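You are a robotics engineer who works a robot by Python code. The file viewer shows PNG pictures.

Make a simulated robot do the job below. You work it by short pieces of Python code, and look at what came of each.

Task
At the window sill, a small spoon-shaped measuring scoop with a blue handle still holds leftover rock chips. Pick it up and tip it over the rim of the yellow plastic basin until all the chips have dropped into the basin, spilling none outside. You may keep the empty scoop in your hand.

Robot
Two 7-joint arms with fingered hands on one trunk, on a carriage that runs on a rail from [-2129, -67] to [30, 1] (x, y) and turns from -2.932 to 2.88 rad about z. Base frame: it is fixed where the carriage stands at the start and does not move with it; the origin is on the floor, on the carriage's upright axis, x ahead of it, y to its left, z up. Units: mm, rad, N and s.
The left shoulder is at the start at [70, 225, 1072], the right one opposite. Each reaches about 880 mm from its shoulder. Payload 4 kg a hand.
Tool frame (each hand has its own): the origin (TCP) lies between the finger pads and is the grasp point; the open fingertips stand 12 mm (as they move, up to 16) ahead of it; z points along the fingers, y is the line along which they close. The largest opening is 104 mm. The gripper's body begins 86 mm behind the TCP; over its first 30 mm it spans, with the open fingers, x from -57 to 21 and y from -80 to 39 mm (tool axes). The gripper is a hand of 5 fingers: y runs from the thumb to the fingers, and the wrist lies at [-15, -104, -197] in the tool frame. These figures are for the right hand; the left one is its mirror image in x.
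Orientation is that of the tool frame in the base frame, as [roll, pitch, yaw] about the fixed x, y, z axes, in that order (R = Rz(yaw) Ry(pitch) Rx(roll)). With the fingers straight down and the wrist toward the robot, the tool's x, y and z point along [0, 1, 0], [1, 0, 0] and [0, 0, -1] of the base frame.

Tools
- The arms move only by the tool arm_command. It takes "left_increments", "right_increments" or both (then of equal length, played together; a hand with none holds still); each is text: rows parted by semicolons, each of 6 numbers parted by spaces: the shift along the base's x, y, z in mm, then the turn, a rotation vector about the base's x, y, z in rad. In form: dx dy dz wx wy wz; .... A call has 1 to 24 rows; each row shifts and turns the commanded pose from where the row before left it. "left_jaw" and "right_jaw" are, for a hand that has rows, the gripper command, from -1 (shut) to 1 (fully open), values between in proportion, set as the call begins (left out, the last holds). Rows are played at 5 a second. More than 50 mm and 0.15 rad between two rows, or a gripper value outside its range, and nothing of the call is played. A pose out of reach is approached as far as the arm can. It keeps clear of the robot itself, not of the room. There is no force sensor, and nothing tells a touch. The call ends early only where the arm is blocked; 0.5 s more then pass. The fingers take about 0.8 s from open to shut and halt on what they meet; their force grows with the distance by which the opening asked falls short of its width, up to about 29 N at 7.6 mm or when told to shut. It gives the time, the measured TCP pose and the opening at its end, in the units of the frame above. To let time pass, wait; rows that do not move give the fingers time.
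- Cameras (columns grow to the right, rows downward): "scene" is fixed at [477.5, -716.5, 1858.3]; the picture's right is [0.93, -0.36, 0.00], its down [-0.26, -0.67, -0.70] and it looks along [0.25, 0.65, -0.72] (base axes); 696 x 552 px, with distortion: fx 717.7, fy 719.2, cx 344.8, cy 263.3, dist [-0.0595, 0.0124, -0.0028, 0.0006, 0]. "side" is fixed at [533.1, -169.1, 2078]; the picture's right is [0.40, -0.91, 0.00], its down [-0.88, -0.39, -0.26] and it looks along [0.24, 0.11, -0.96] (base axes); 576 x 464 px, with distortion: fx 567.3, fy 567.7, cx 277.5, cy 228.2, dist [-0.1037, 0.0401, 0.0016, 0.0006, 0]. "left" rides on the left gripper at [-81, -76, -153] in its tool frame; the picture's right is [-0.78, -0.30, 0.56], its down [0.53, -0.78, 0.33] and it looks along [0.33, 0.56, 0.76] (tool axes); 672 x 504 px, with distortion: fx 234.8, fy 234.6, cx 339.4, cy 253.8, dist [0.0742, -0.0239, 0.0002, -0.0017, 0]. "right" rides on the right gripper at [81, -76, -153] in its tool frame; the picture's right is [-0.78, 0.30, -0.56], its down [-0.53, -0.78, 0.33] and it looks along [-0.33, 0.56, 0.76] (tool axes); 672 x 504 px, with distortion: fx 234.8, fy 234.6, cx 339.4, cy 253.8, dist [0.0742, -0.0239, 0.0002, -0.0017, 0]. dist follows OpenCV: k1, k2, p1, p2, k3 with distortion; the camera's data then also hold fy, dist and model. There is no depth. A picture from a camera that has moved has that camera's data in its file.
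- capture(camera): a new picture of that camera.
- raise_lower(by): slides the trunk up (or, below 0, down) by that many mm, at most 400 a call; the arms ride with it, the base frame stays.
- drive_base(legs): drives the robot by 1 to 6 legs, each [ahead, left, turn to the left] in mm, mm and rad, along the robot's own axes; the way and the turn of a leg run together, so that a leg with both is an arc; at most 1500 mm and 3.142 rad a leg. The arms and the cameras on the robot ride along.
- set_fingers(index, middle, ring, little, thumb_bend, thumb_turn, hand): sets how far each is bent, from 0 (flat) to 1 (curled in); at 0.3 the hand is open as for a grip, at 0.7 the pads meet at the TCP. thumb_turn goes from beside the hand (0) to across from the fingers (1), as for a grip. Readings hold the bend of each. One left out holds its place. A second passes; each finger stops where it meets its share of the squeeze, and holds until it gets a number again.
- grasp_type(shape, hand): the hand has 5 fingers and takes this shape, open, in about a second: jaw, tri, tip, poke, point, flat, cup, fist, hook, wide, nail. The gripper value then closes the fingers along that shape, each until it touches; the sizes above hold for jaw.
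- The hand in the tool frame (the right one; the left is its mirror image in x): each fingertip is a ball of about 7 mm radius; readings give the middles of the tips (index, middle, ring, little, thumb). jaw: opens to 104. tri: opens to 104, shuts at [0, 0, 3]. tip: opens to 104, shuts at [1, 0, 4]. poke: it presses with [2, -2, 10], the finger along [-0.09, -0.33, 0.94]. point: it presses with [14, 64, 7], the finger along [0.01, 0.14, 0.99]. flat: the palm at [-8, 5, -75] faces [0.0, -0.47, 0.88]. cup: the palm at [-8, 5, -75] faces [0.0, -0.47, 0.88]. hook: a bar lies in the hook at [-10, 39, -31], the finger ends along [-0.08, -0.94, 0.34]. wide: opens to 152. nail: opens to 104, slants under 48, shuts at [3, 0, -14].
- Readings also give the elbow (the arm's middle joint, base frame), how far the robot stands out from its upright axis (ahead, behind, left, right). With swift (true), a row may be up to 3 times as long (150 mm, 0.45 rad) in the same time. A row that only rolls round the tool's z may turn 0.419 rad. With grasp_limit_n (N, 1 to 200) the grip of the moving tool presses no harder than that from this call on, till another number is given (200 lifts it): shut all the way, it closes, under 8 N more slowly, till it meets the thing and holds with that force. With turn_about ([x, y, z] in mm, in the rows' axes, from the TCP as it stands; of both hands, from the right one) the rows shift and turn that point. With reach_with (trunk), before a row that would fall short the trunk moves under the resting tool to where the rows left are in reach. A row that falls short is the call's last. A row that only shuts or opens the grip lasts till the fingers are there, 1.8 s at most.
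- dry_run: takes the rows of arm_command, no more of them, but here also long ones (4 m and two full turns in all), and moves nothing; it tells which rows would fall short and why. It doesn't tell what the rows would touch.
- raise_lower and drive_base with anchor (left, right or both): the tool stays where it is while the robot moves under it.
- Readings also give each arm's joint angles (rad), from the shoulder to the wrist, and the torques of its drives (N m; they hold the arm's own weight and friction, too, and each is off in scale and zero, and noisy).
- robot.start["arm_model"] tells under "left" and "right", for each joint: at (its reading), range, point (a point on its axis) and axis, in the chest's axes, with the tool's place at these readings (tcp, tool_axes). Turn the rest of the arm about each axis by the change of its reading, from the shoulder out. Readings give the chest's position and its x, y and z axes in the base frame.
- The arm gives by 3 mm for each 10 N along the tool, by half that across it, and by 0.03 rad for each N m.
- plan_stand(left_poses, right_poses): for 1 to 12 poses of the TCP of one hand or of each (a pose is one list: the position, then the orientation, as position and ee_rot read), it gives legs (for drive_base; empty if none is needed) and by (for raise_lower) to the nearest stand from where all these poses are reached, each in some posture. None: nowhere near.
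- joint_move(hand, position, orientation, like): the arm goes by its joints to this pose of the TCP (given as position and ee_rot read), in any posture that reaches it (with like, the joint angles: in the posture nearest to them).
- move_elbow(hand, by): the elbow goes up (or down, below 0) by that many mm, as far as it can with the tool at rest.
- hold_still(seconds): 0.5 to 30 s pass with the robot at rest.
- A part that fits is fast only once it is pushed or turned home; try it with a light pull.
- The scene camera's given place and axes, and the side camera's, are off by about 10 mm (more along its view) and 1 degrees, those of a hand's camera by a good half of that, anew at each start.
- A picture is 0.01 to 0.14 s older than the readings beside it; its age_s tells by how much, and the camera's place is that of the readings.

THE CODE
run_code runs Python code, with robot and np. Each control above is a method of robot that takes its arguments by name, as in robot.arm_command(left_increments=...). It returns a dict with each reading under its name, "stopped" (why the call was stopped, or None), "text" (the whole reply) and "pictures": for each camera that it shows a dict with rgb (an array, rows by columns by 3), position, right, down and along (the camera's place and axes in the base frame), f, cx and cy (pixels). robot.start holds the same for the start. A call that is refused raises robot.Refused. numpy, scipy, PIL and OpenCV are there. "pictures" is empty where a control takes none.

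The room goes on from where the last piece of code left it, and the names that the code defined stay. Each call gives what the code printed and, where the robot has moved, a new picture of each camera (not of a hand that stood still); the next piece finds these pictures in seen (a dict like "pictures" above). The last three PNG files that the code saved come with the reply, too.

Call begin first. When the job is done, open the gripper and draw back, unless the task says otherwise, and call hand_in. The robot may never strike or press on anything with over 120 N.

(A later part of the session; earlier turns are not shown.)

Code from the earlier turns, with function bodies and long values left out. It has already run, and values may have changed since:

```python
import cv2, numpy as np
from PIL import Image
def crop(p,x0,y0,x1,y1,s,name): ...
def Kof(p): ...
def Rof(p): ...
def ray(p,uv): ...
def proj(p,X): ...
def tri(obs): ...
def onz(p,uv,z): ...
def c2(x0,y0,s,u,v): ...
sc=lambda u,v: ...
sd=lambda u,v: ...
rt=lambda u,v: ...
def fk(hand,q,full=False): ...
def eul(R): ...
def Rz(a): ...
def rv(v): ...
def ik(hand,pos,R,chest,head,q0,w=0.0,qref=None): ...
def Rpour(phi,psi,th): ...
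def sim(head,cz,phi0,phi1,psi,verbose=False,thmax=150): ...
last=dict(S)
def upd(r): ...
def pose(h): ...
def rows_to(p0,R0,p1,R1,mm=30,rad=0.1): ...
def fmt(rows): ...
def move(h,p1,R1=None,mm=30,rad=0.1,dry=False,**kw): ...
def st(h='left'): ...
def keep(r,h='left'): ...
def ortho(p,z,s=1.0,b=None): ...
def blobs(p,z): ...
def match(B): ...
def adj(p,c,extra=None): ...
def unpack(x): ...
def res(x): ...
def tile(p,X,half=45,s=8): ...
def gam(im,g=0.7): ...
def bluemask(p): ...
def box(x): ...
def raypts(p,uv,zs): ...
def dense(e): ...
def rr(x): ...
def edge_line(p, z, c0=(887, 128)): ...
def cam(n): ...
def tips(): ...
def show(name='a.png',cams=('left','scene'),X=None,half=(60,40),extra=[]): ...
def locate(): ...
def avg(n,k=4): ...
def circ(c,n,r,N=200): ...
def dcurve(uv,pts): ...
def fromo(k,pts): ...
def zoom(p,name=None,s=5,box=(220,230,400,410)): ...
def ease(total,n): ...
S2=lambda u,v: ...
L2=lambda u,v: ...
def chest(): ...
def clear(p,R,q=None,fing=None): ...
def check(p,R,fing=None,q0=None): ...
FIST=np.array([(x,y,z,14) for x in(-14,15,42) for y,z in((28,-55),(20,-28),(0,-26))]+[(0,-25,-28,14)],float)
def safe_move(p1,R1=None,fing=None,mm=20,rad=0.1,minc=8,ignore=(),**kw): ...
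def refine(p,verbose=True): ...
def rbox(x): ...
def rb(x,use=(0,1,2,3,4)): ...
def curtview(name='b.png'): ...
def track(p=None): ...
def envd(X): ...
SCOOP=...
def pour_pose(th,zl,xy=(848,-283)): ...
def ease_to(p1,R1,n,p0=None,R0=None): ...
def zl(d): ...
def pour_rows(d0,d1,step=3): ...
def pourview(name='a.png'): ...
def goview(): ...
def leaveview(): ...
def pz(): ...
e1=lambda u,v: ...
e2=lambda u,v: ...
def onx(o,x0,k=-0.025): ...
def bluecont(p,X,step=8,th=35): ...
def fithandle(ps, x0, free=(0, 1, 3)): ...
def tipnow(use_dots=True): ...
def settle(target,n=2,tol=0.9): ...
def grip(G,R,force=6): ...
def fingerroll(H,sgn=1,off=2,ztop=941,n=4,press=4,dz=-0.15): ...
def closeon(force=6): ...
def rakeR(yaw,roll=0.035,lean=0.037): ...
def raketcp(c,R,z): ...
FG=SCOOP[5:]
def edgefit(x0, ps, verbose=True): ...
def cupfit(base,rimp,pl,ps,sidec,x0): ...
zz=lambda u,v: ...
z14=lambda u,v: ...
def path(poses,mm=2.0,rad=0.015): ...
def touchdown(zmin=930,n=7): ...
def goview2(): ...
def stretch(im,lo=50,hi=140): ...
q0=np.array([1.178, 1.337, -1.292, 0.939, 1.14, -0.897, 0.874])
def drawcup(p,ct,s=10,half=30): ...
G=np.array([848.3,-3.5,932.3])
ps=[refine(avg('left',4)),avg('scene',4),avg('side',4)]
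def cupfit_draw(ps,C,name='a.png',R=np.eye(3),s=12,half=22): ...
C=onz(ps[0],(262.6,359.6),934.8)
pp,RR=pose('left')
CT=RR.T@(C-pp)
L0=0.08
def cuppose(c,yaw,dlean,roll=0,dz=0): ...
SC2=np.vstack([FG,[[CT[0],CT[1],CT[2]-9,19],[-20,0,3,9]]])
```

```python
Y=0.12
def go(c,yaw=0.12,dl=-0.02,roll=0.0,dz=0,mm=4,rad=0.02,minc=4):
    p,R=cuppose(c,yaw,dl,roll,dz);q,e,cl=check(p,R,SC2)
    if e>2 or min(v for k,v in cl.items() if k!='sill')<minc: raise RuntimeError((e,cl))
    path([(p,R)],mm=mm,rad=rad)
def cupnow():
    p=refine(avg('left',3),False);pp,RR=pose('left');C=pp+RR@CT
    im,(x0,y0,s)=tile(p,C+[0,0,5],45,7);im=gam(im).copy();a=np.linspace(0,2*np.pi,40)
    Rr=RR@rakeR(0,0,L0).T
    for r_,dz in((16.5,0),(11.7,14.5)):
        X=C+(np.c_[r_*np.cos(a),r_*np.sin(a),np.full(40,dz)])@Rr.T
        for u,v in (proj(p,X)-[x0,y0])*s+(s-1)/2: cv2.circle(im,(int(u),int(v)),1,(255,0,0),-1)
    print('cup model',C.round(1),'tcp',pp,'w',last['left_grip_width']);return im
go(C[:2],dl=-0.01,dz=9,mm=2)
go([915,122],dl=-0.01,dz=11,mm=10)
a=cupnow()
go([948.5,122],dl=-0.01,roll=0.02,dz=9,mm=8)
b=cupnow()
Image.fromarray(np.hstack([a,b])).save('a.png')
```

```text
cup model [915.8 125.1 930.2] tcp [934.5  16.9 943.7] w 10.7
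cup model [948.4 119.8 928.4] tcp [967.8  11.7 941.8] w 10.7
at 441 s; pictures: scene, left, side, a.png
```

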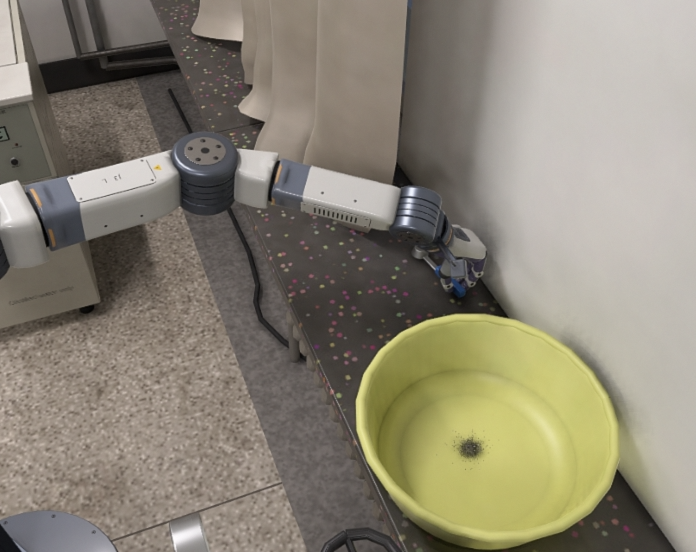

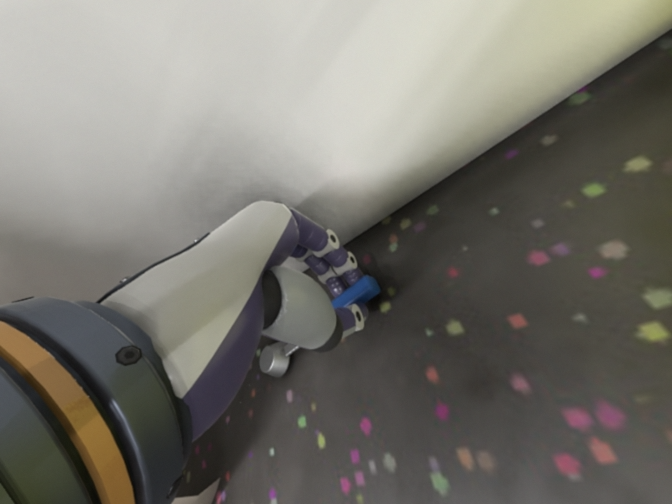

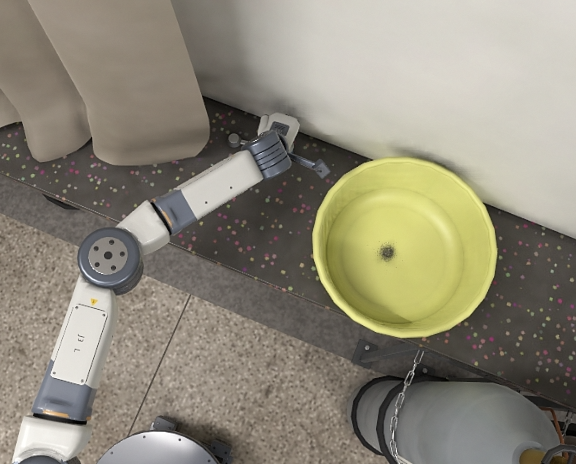

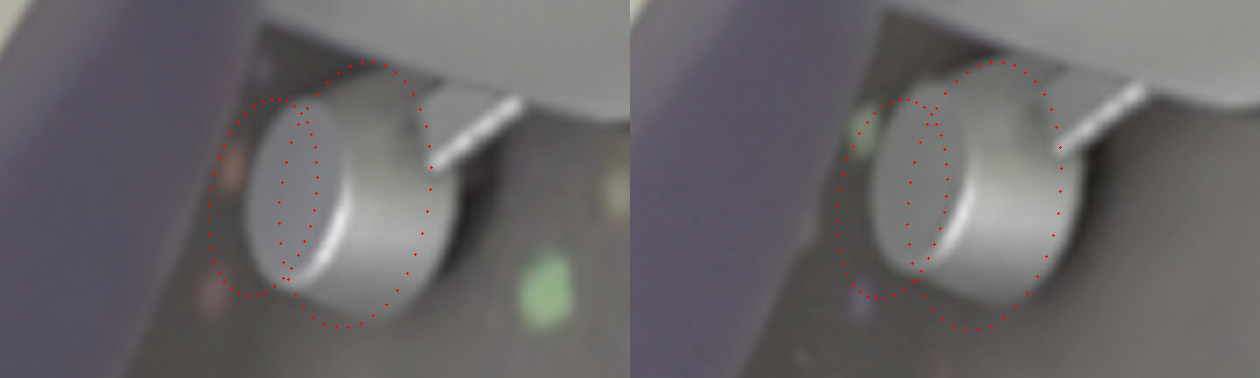

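```python
pD=avg('side',12);pL=refine(avg('left',8))
A=gam(ortho(pD,921,7,(900,1000,70,180)));B=gam(ortho(pL,921,7,(900,1000,70,180)))
Image.fromarray(np.hstack([A,B])).save('a.png')
zoom(pL,'b.png',s=8,box=(230,300,350,410))
```

```text
refine 22 0.2 [-0.8259 -1.0619  1.4232 -0.0013 -0.0002  0.0001]
at 442 s; pictures: a.png, b.png
```

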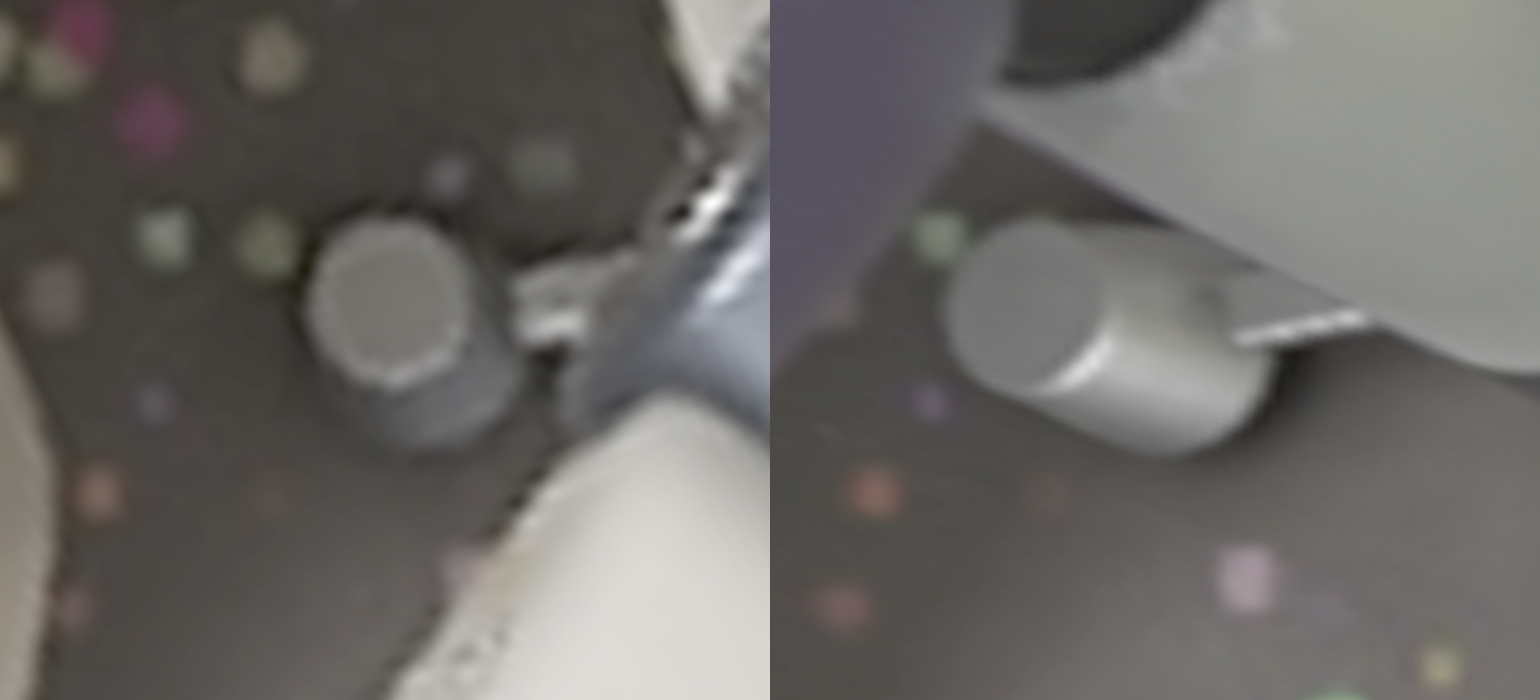

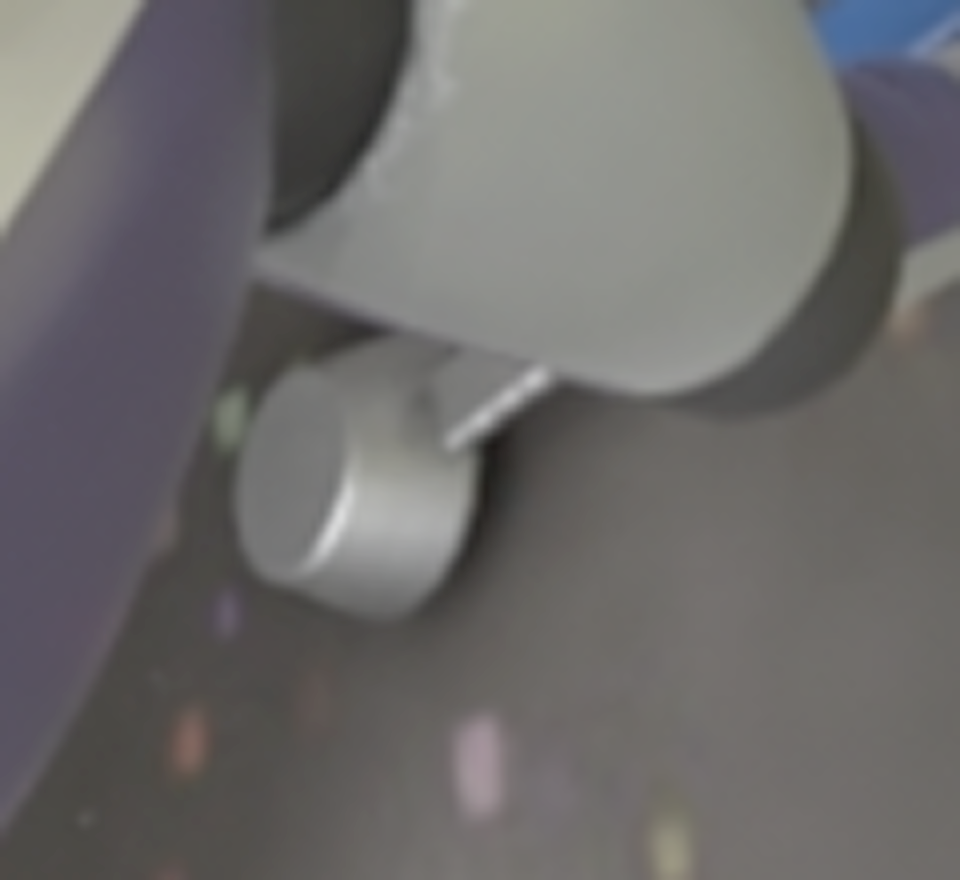

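```python
go([948,120.5],dl=-0.02,roll=0.02,dz=0,mm=1.2)
a=cupnow()
go([900,108],dl=-0.02,roll=0.02,dz=-0.3,mm=3)
b=cupnow()
Image.fromarray(np.hstack([a,b])).save('a.png')
pL=refine(avg('left',8));pD=avg('side',12)
Image.fromarray(np.hstack([gam(ortho(pD,921,6,(870,1000,70,180))),gam(ortho(pL,921,6,(870,1000,70,180)))])).save('b.png')
```

```text
cup model [948.9 121.6 919.5] tcp [968.5  13.6 933.1] w 10.7
cup model [899.  107.9 919.7] tcp [918.9   0.1 934.6] w 11.0
refine 40 0.42 [ 1.0143 -0.5304  1.4627 -0.0001  0.0011  0.0019]
at 448 s; pictures: scene, left, side, a.png, b.png
```

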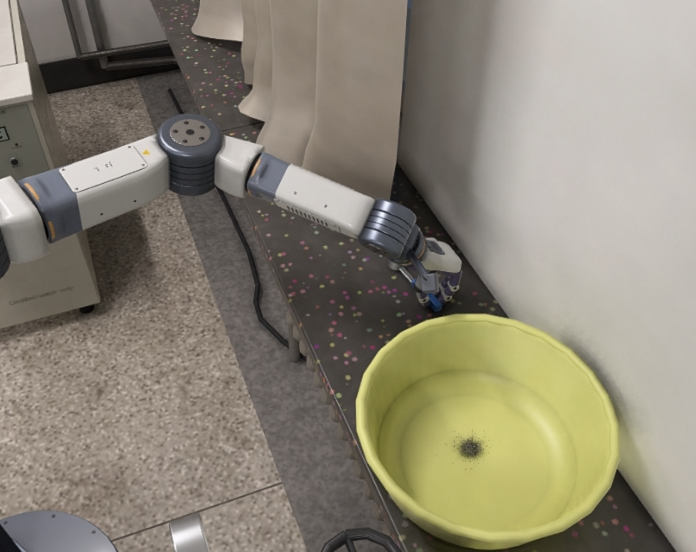

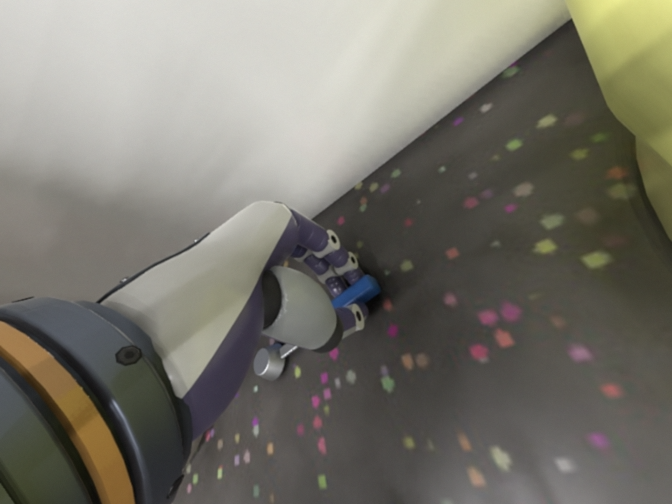

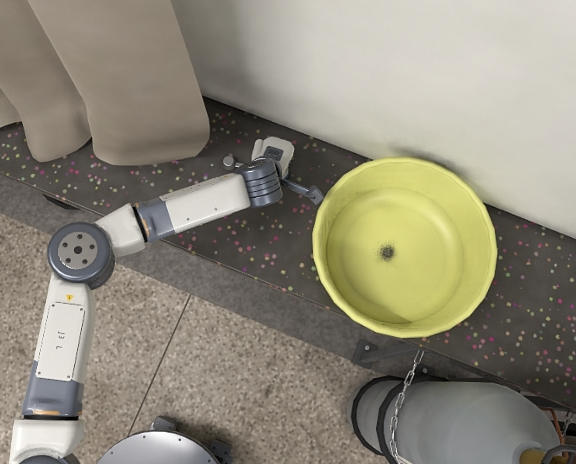

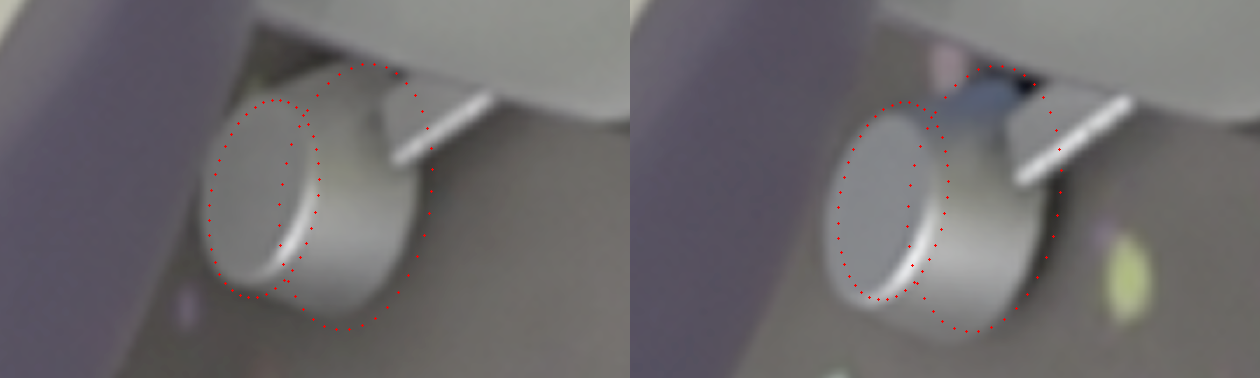

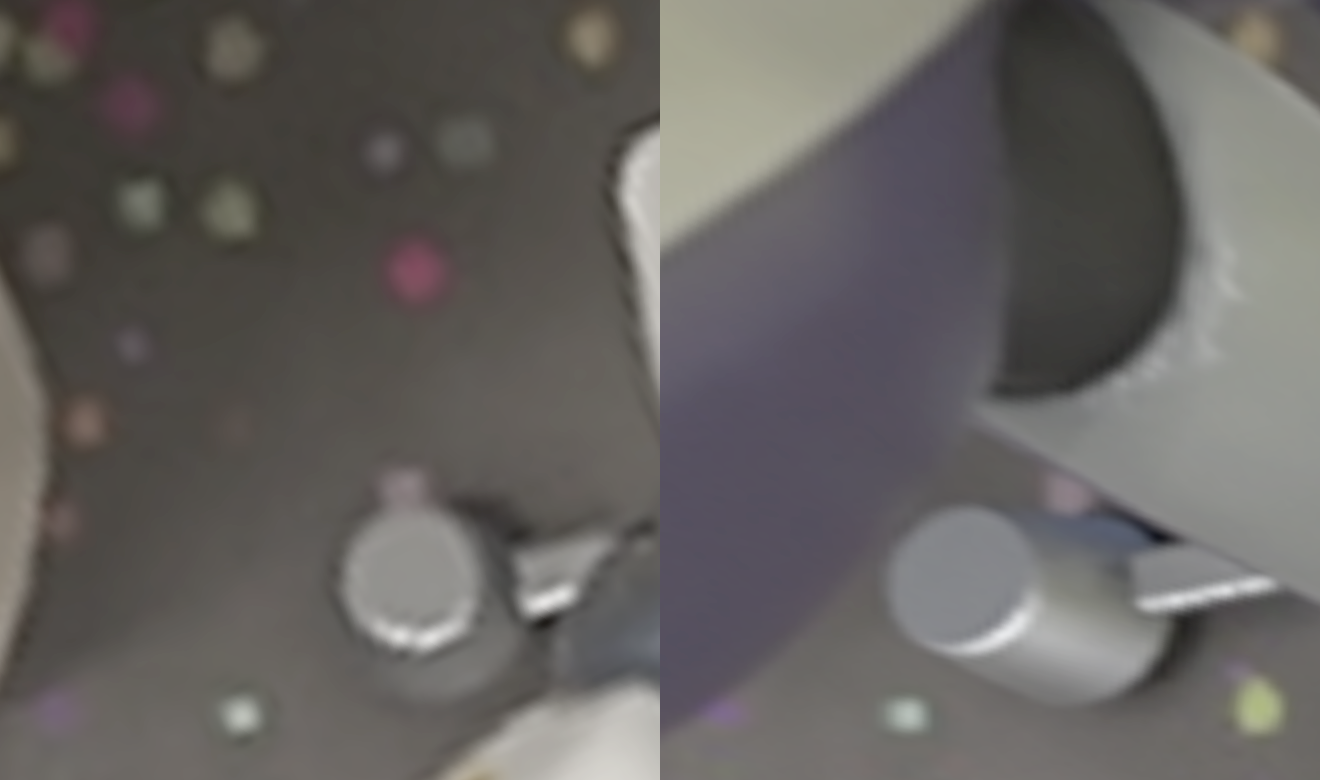

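```python
go([850,108],dl=-0.02,roll=0.02,dz=-0.3,mm=3)
go([790,105],dl=-0.02,roll=0.02,dz=-0.3,mm=3)
a=cupnow()
def release():
    p0,R0=pose('left')
    upd(robot.arm_command(left_increments='0 0 0 0 0 0;0 0 0 0 0 0',left_jaw=-0.6));upd(robot.arm_command(left_increments='0 0 0 0 0 0;0 0 0 0 0 0',left_jaw=-0.35))
    move('left',p0+[0,0,12],R0,mm=3);move('left',p0+[0,0,45],R0,mm=10)
go([790,105],dl=-0.008,roll=0.0,dz=-0.3,mm=1)
release()
upd(robot.grasp_type(shape='fist',hand='left'))
pv=goview();pv=refine(avg('left',16))
Image.fromarray(stretch(ortho(pv,920.7,5,(810,1025,50,240)),20,130)).save('a.png');Image.fromarray(a).save('b.png')
```

```text
cup model [790.2 105.5 919. ] tcp [809.9  -2.4 933.3] w 12.3
refine 27 0.41 [ 0.3176  0.5948  0.0248 -0.0002 -0.0017 -0.0002]
refine 28 0.41 [ 0.3194  0.6224  0.03   -0.0003 -0.0017 -0.0001]
at 468 s; pictures: scene, left, side, a.png, b.png
```

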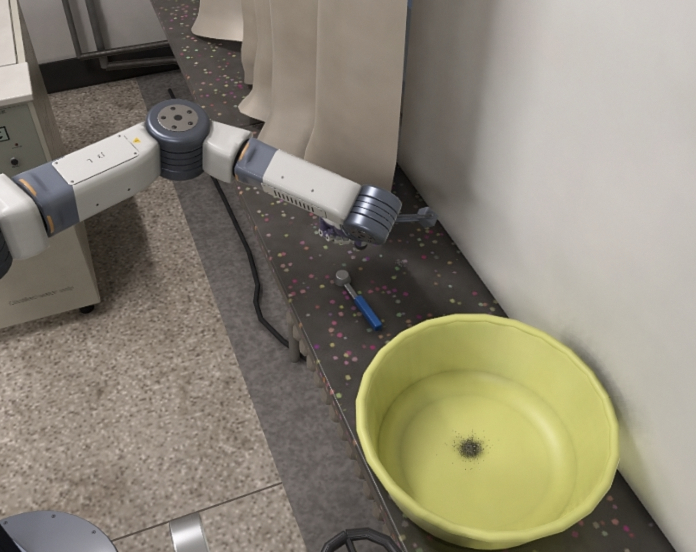

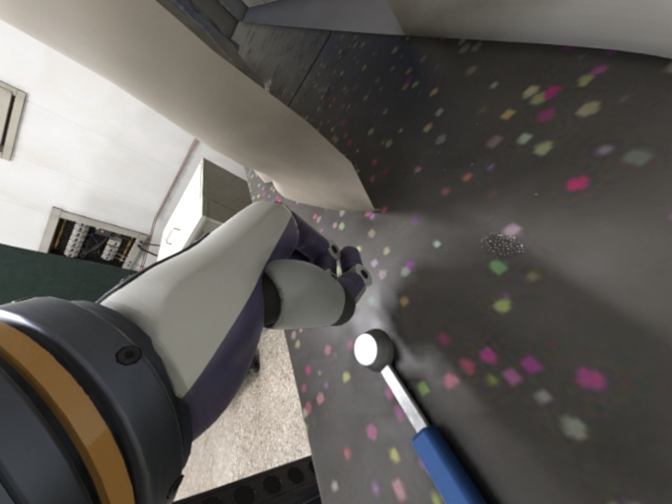

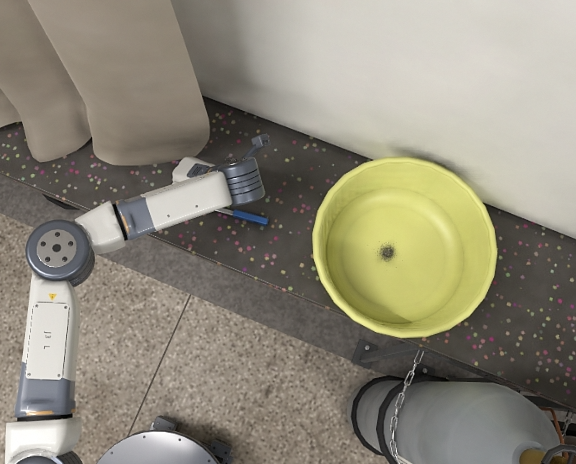

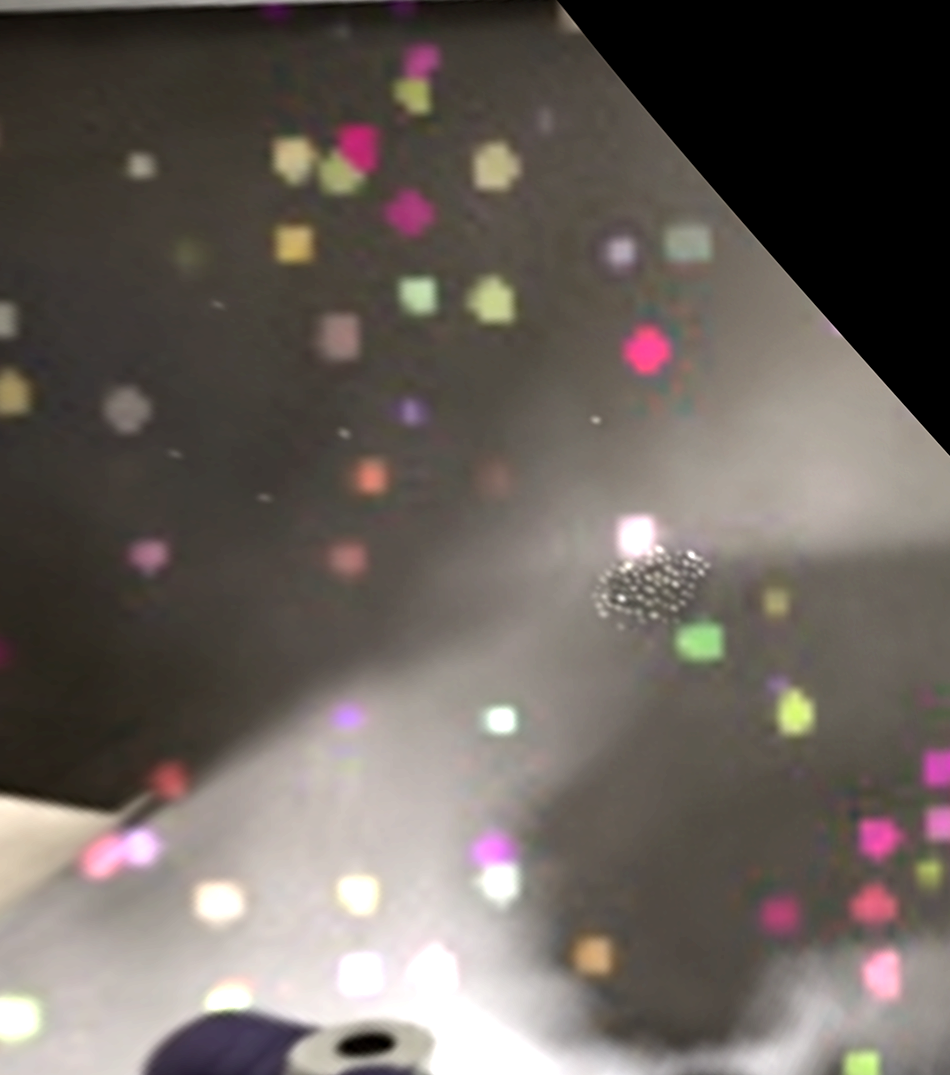

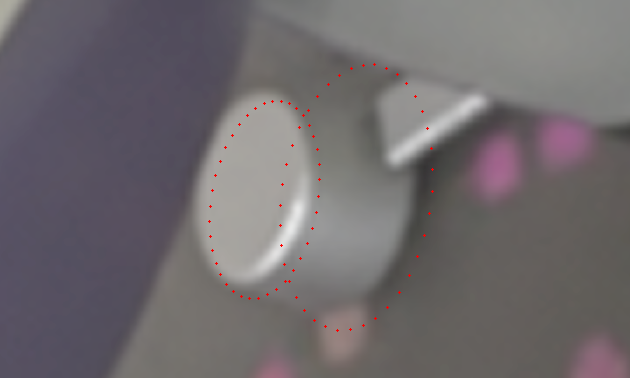

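```python
H=fithandle([pv,avg('scene',4)],[806,16,926.8,0.17,74.8,14.6,13.2,0,0,3.3])
leaveview()
def regrip(H,back,lean,force=5,zz=932.0):
    ax=Rz(H[3])@np.array([0,1,0.]);R=rakeR(H[3],0,lean)
    G=np.array([H[0],H[1],zz])-back*ax
    safe_move(G+[0,0,55],R,FIST,mm=20)
    upd(robot.grasp_type(shape='tri',hand='left'))
    upd(robot.arm_command(left_increments='0 0 0 0 0 0;0 0 0 0 0 0',left_jaw=-0.35,grasp_limit_n=4))
    safe_move(G+[0,0,25],R,mm=15);safe_move(G+[0,0,8],R,mm=6,minc=4);settle(G+[0,0,4],1);settle(G+[0,0,1.5],1)
    touchdown(zmin=zz-0.8,n=4)
    closeon(force)
regrip(H,19,0.12)
ps=[refine(avg('left',4)),avg('side',4)]
zoom(ps[0],'b.png')
```

```text
handle [802.147  12.242 926.8     0.166  74.8    14.6    13.2     0.      0.      3.3  ] mad 1.59
n 29 rms 0.27 tcp by dots [806.004   -6.6949 940.5845] reading [804.3  -5.8 939.1] drot [ 0.0003 -0.0017 -0.0014]
n 43 rms 0.17 tcp by dots [803.5597  -6.6304 935.0059] reading [803.5  -7.  934.5] drot [-0.001  -0.0008 -0.0007]
[805.9, -7.3, 933.1] [-1.   1.  -1.   0.6  0.1 -0.1  0. ]
[807.9, -6.9, 932.5] [-2.   0.3 -1.4  0.1  0.2 -0.2  0. ]
grip [808.0, -6.3, 933.1] 8.0 [[-8.9, 11.9, 3.8], [9.8, 11.9, 3.8], [24.7, -5.8, -64.8], [36.4, -5.7, -68.5], [-0.5, -12.6, 2.7]]
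refine 43 0.14 [-0.6219 -0.4195  0.8169 -0.0023  0.0008  0.0002]
at 485 s; pictures: scene, left, side, b.png
```

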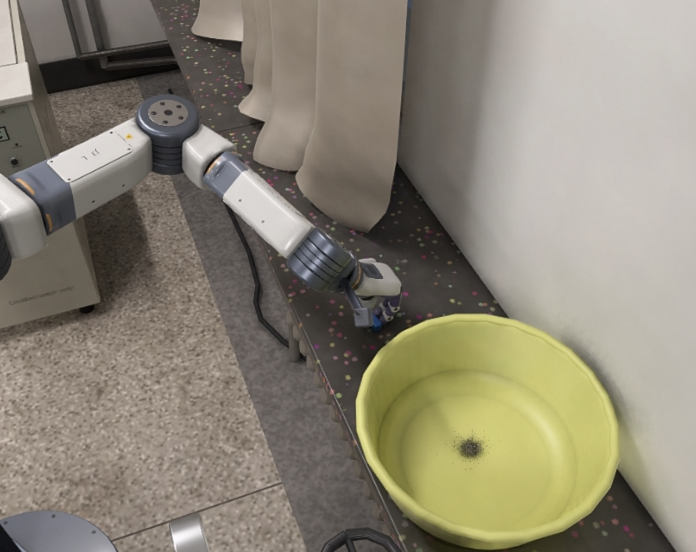

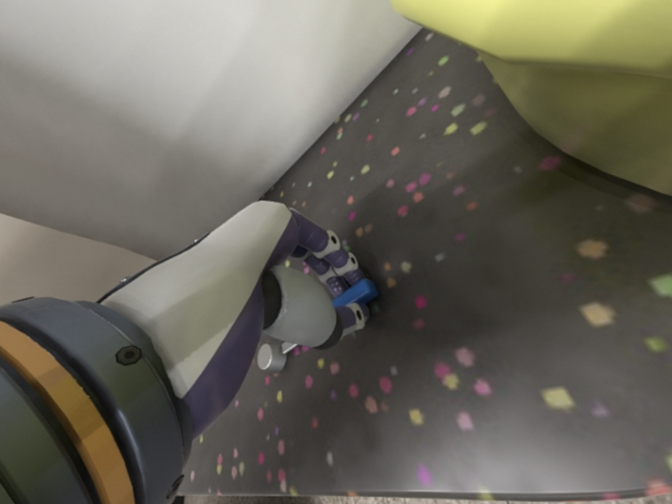

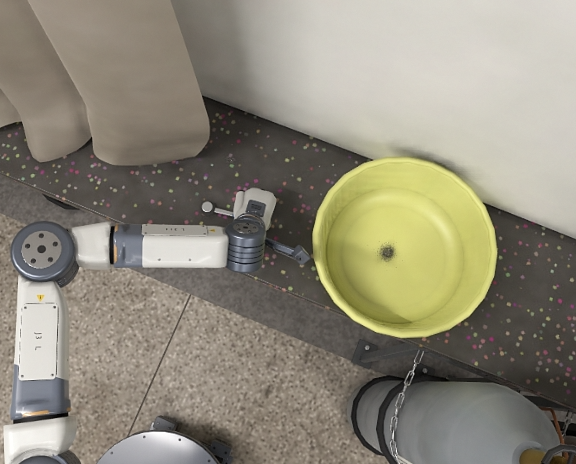

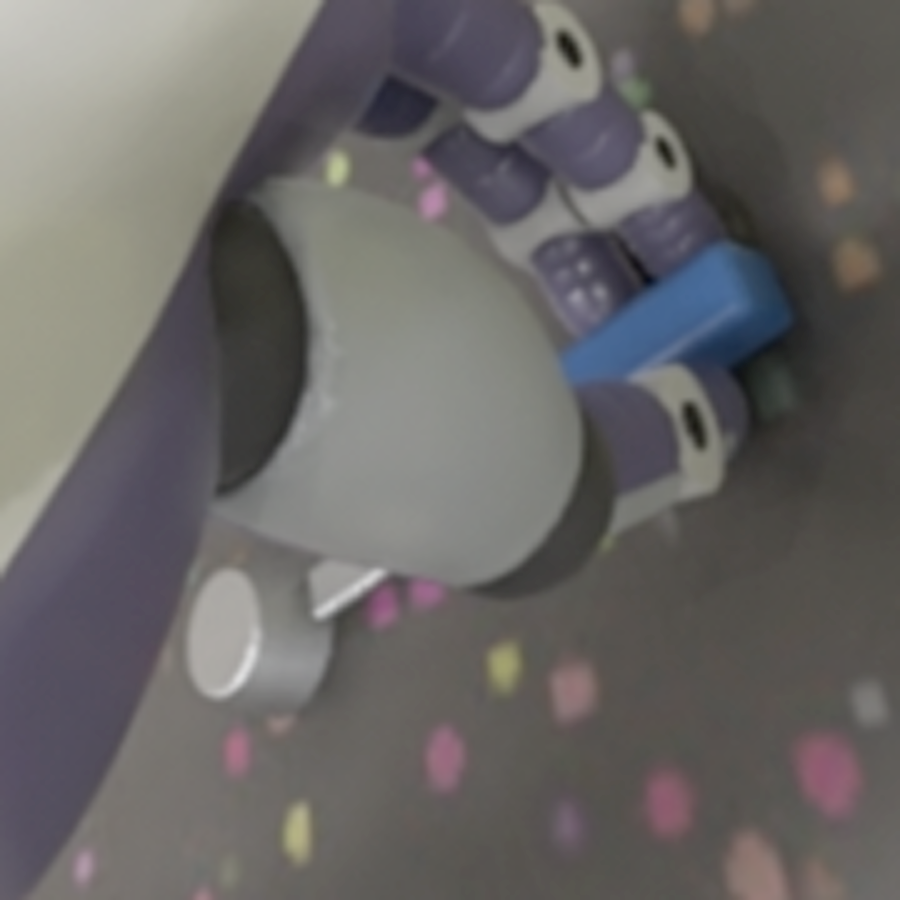

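```python
upd(robot.arm_command(left_increments='0 0 0 0 0 0;0 0 0 0 0 0',left_jaw=-0.45,grasp_limit_n=4))
T0=np.array(last['left_joint torques'])
for k in range(5):
    upd(robot.arm_command(left_increments=fmt([np.r_[-0.2,0.3,-0.5,0,0,0]]*2)));dT=np.array(last['left_joint torques'])-T0;print(last['left_position'],dT.round(1))
    if last['left_position'][2]<931.0 or dT[0]+dT[2]<-3: break
locate()
closeon(5)
ps=[refine(avg('left',4)),avg('side',4)]
zoom(ps[0],'b.png')
```

```text
[808.6, -6.0, 933.6] [-1.9 -1.7 -1.2  0.8  0.6  0.2 -0. ]
n 44 rms 0.38 tcp by dots [808.2601  -6.0053 934.0512] reading [808.6  -6.  933.6] drot [-0.0017 -0.0007 -0.0009]
grip [807.6, -5.8, 932.6] 8.8 [[-8.5, 12.9, 4.5], [8.4, 11.9, 3.3], [25.8, -4.5, -63.9], [35.8, -6.1, -68.6], [0.4, -13.0, 2.8]]
refine 44 0.15 [-0.494   0.2404  0.5104 -0.0018 -0.0009 -0.0007]
at 493 s; pictures: scene, side, b.png
```

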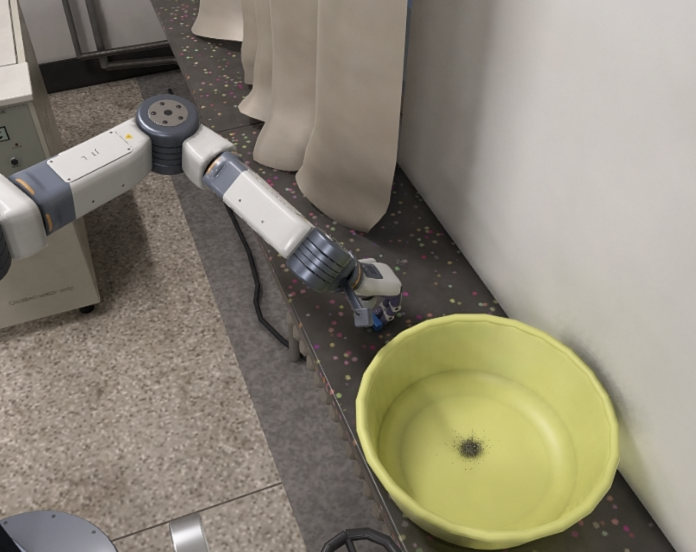

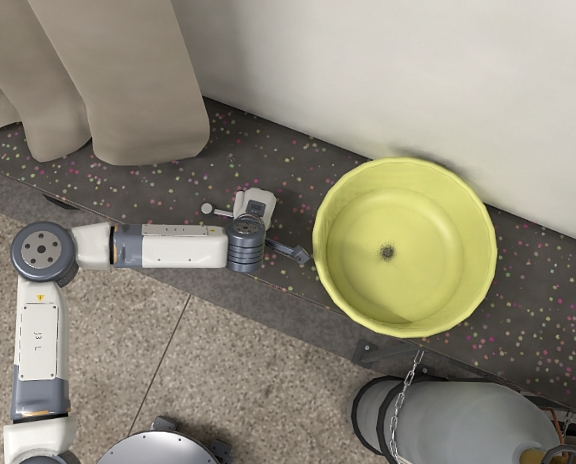

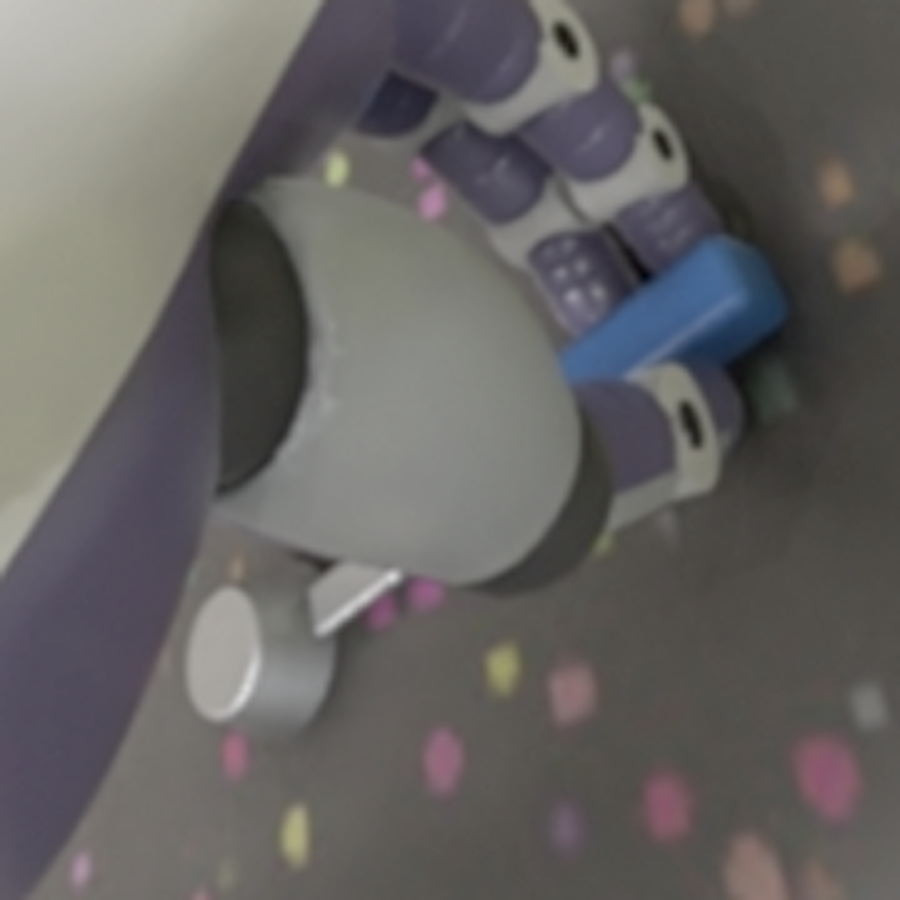

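```python
upd(robot.arm_command(left_increments='0 0 0 0 0 0;0 0 0 0 0 0',left_jaw=-0.45,grasp_limit_n=4))
p0,R0=pose('left');yaw=0.17
R=rakeR(yaw,-0.05,0.09)
path([(p0+[0,0,3],R0),(p0+[-1,2,3],R)],mm=1.5,rad=0.015)
T0=np.array(last['left_joint torques'])
for k in range(8):
    upd(robot.arm_command(left_increments=fmt([np.r_[0,0,-0.5,0,0,0]]*2)));dT=np.array(last['left_joint torques'])-T0;print(last['left_position'],dT.round(1))
    if last['left_position'][2]<930.8 or (dT[0]+dT[2]<-3 and last['left_position'][2]<933): break
locate()
closeon(5)
print(tips()[[0,1,4]].round(1))
ps=[refine(avg('left',4)),avg('side',4)]
zoom(ps[0],'b.png')
```

```text
[804.4, -5.4, 932.3] [ 0.   0.6  0.1  0.2 -0.2  0.1  0. ]
[804.7, -4.0, 932.9] [-1.   0.6 -1.2 -0.4  0.2 -0.  -0.1]
[804.7, -4.5, 934.5] [-1.6 -0.4 -1.6 -0.2  0.4  0.  -0.1]
[804.8, -4.2, 934.2] [-2.4 -0.5 -2.4 -0.5  0.4  0.  -0.1]
[804.5, -5.8, 932.9] [-3.1 -0.4 -3.  -0.7  0.5 -0.  -0.1]
n 42 rms 0.15 tcp by dots [804.558   -5.6946 933.6558] reading [804.5  -5.8 932.9] drot [-0.      0.0009 -0.0009]
grip [804.2, -5.8, 932.0] 13.6 [[-7.6, 11.9, 4.3], [8.6, 12.3, 3.0], [24.9, -5.7, -63.5], [37.3, -6.5, -69.4], [-0.3, -14.3, 3.5]]
[[817.3 -10.9 927.5]
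 [814.9   5.  930.3]
 [790.3  -8.2 927.9]]
refine 43 0.17 [-0.4695 -1.0723  0.4468 -0.001   0.0011 -0.0005]
at 510 s; pictures: scene, left, side, b.png
```

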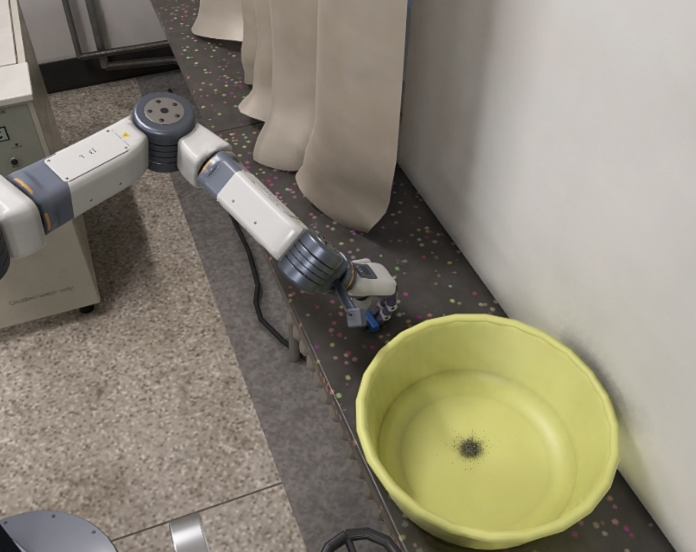

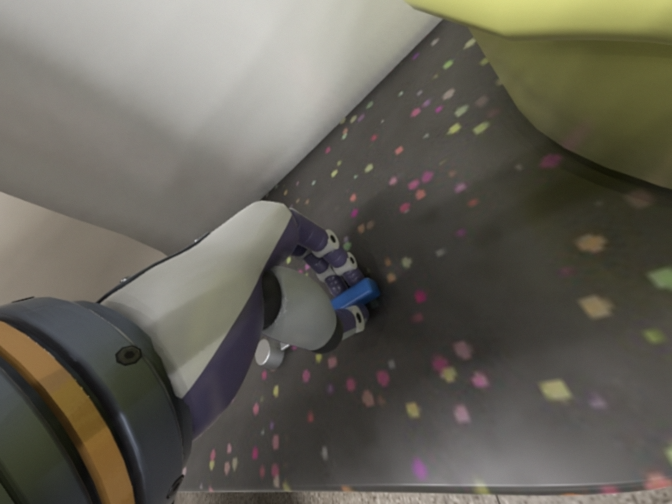

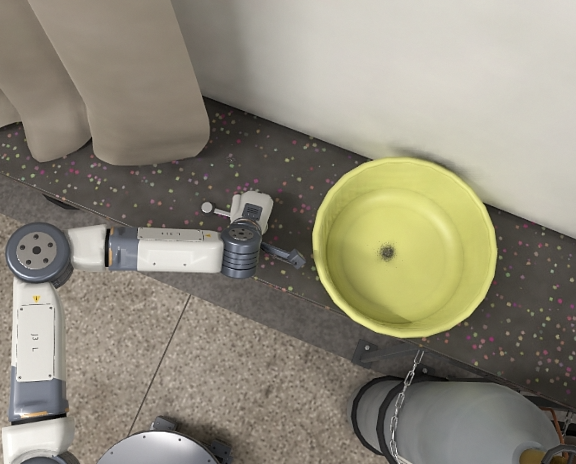

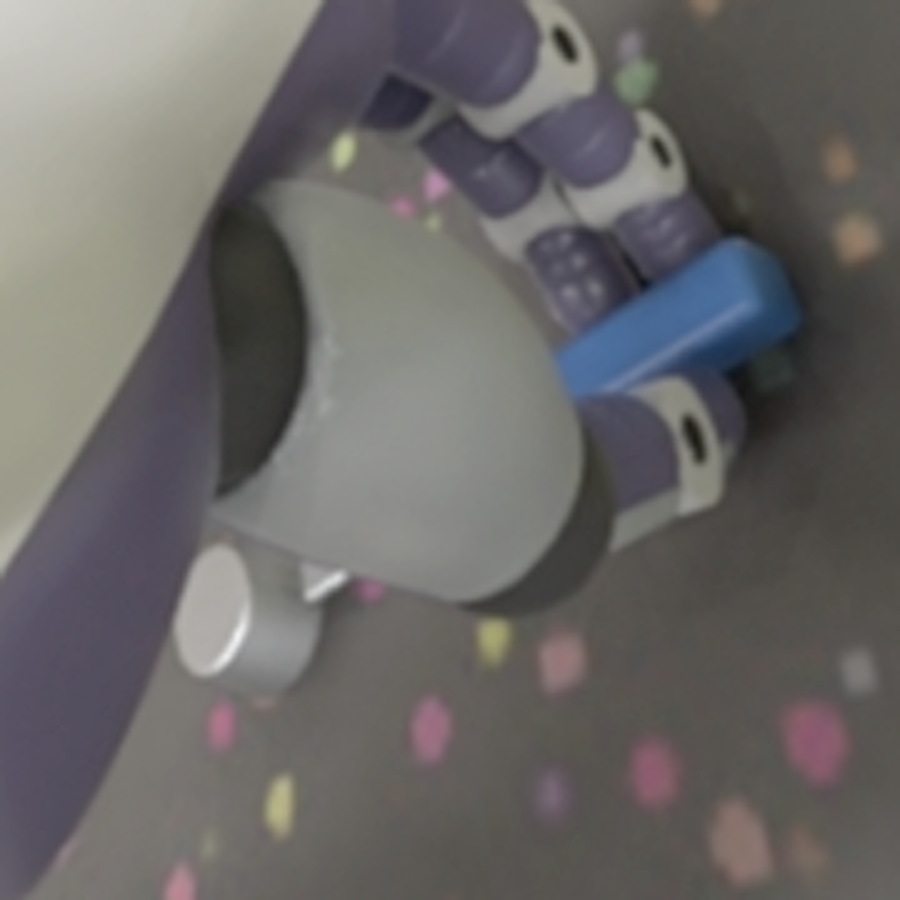

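```python
def setgrip(uv,p,yaw):
    global CT,RG0,SC2,TIPT
    C=onz(p,uv,934.8);C[2]=920.3;pp,RR=pose('left');CT=RR.T@(C-pp);RG0=Rz(-yaw)@RR
    TIPT=CT+RG0.T@np.array([0,16,0.]);SC2=np.vstack([FG,[[CT[0],CT[1],CT[2]-9,19],[-20,0,3,9]]]);print('cup',C,'CT',CT);return C
C=setgrip((220+213/5-.4,230+610/5-.4),ps[0],0.17)
def cuppose(c,yaw,dl,roll=0,dz=0):
    R=Rz(yaw)@rv([dl,0,0])@rv([0,roll,0])@RG0;p=np.array([c[0],c[1],0.])-R@CT
    p[2]=920.0+dz-(R@TIPT)[2];return p,R
def cupnow():
    p=refine(avg('left',3),False);pp,RR=pose('left');C=pp+RR@CT
    im,(x0,y0,s)=tile(p,C+[0,0,5],45,7);im=gam(im).copy();a=np.linspace(0,2*np.pi,40)
    Rr=RR@RG0.T
    for r_,dz in((16.5,0),(11.7,14.5)):
        X=C+(np.c_[r_*np.cos(a),r_*np.sin(a),np.full(40,dz)])@Rr.T
        for u,v in (proj(p,X)-[x0,y0])*s+(s-1)/2: cv2.circle(im,(int(u),int(v)),1,(255,0,0),-1)
    print('cup model',C.round(1),'tcp',pp,'w',last['left_grip_width']);return im
Image.fromarray(cupnow()).save('a.png')
for c in ([930,196],[960,187]):
    for yaw in (-0.05,0.03,0.1,0.17,0.25,0.33):
      for dl,dz in ((0,0),(0,10),(-0.04,0)):
        p,R=cuppose(c,yaw,dl,0,dz);q,e,cl=check(p,R,SC2,q0)
        print(c,yaw,dl,p.round(0),e,{k:cl[k] for k in('wall','curt')})
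```

```text
cup [786.6 104.9 920.3] CT [110.5733   0.7462  21.7743]
cup model [786.6 104.9 920.3] tcp [804.2  -5.8 932. ] w 13.6
[930, 196] -0.05 0 [923.  84. 932.] 0.0 {'wall': 54.0, 'curt': 3.0}
[930, 196] -0.05 0 [923.  84. 942.] 0.0 {'wall': 54.0, 'curt': -0.0}
[930, 196] -0.05 -0.04 [923.  85. 937.] 0.0 {'wall': 54.0, 'curt': -4.0}
[930, 196] 0.03 0 [932.  84. 932.] 0.0 {'wall': 45.0, 'curt': 7.0}
[930, 196] 0.03 0 [932.  84. 942.] 0.0 {'wall': 45.0, 'curt': 4.0}
[930, 196] 0.03 -0.04 [932.  84. 937.] 0.0 {'wall': 45.0, 'curt': -0.0}
[930, 196] 0.1 0 [940.  84. 932.] 0.0 {'wall': 37.0, 'curt': 7.0}
[930, 196] 0.1 0 [940.  84. 942.] 0.0 {'wall': 37.0, 'curt': 5.0}
[930, 196] 0.1 -0.04 [940.  85. 937.] 0.0 {'wall': 37.0, 'curt': 1.0}
[930, 196] 0.17 0 [948.  85. 932.] 0.0 {'wall': 29.0, 'curt': 8.0}
[930, 196] 0.17 0 [948.  85. 942.] 0.0 {'wall': 29.0, 'curt': 6.0}
[930, 196] 0.17 -0.04 [948.  86. 937.] 0.0 {'wall': 29.0, 'curt': 1.0}
[930, 196] 0.25 0 [956.  87. 932.] 0.0 {'wall': 19.0, 'curt': 11.0}
[930, 196] 0.25 0 [956.  87. 942.] 0.0 {'wall': 19.0, 'curt': 8.0}
[930, 196] 0.25 -0.04 [956.  88. 937.] 0.0 {'wall': 20.0, 'curt': 3.0}
[930, 196] 0.33 0 [965.  90. 932.] 0.0 {'wall': 11.0, 'curt': 14.0}
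[930, 196] 0.33 0 [965.  90. 942.] 0.0 {'wall': 11.0, 'curt': 11.0}
[930, 196] 0.33 -0.04 [965.  90. 937.] 0.0 {'wall': 11.0, 'curt': 6.0}
[960, 187] -0.05 0 [953.  75. 932.] 0.0 {'wall': 24.0, 'curt': 1.0}
[960, 187] -0.05 0 [953.  75. 942.] 0.0 {'wall': 24.0, 'curt': -2.0}
[960, 187] -0.05 -0.04 [953.  76. 937.] 0.0 {'wall': 24.0, 'curt': -7.0}
[960, 187] 0.03 0 [962.  75. 932.] 0.0 {'wall': 16.0, 'curt': 6.0}
[960, 187] 0.03 0 [962.  75. 942.] 0.0 {'wall': 16.0, 'curt': 3.0}
[960, 187] 0.03 -0.04 [962.  75. 937.] 0.0 {'wall': 16.0, 'curt': -3.0}
[960, 187] 0.1 0 [970.  75. 932.] 0.0 {'wall': 7.0, 'curt': 9.0}
[960, 187] 0.1 0 [970.  75. 942.] 0.0 {'wall': 7.0, 'curt': 8.0}
[960, 187] 0.1 -0.04 [970.  76. 937.] 0.0 {'wall': 7.0, 'curt': 2.0}
[960, 187] 0.17 0 [978.  76. 932.] 0.0 {'wall': -1.0, 'curt': 12.0}
[960, 187] 0.17 0 [978.  76. 942.] 0.0 {'wall': -1.0, 'curt': 12.0}
[960, 187] 0.17 -0.04 [978.  77. 937.] 0.0 {'wall': -1.0, 'curt': 5.0}
[960, 187] 0.25 0 [986.  78. 932.] 0.0 {'wall': -10.0, 'curt': 17.0}
[960, 187] 0.25 0 [986.  78. 942.] 0.0 {'wall': -10.0, 'curt': 17.0}
[960, 187] 0.25 -0.04 [986.  79. 937.] 0.0 {'wall': -10.0, 'curt': 9.0}
[960, 187] 0.33 0 [995.  81. 932.] 0.0 {'wall': -19.0, 'curt': 22.0}
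[960, 187] 0.33 0 [995.  81. 942.] 0.0 {'wall': -19.0, 'curt': 22.0}
[960, 187] 0.33 -0.04 [995.  81. 937.] 0.0 {'wall': -19.0, 'curt': 14.0}
at 510 s; pictures: a.png
```

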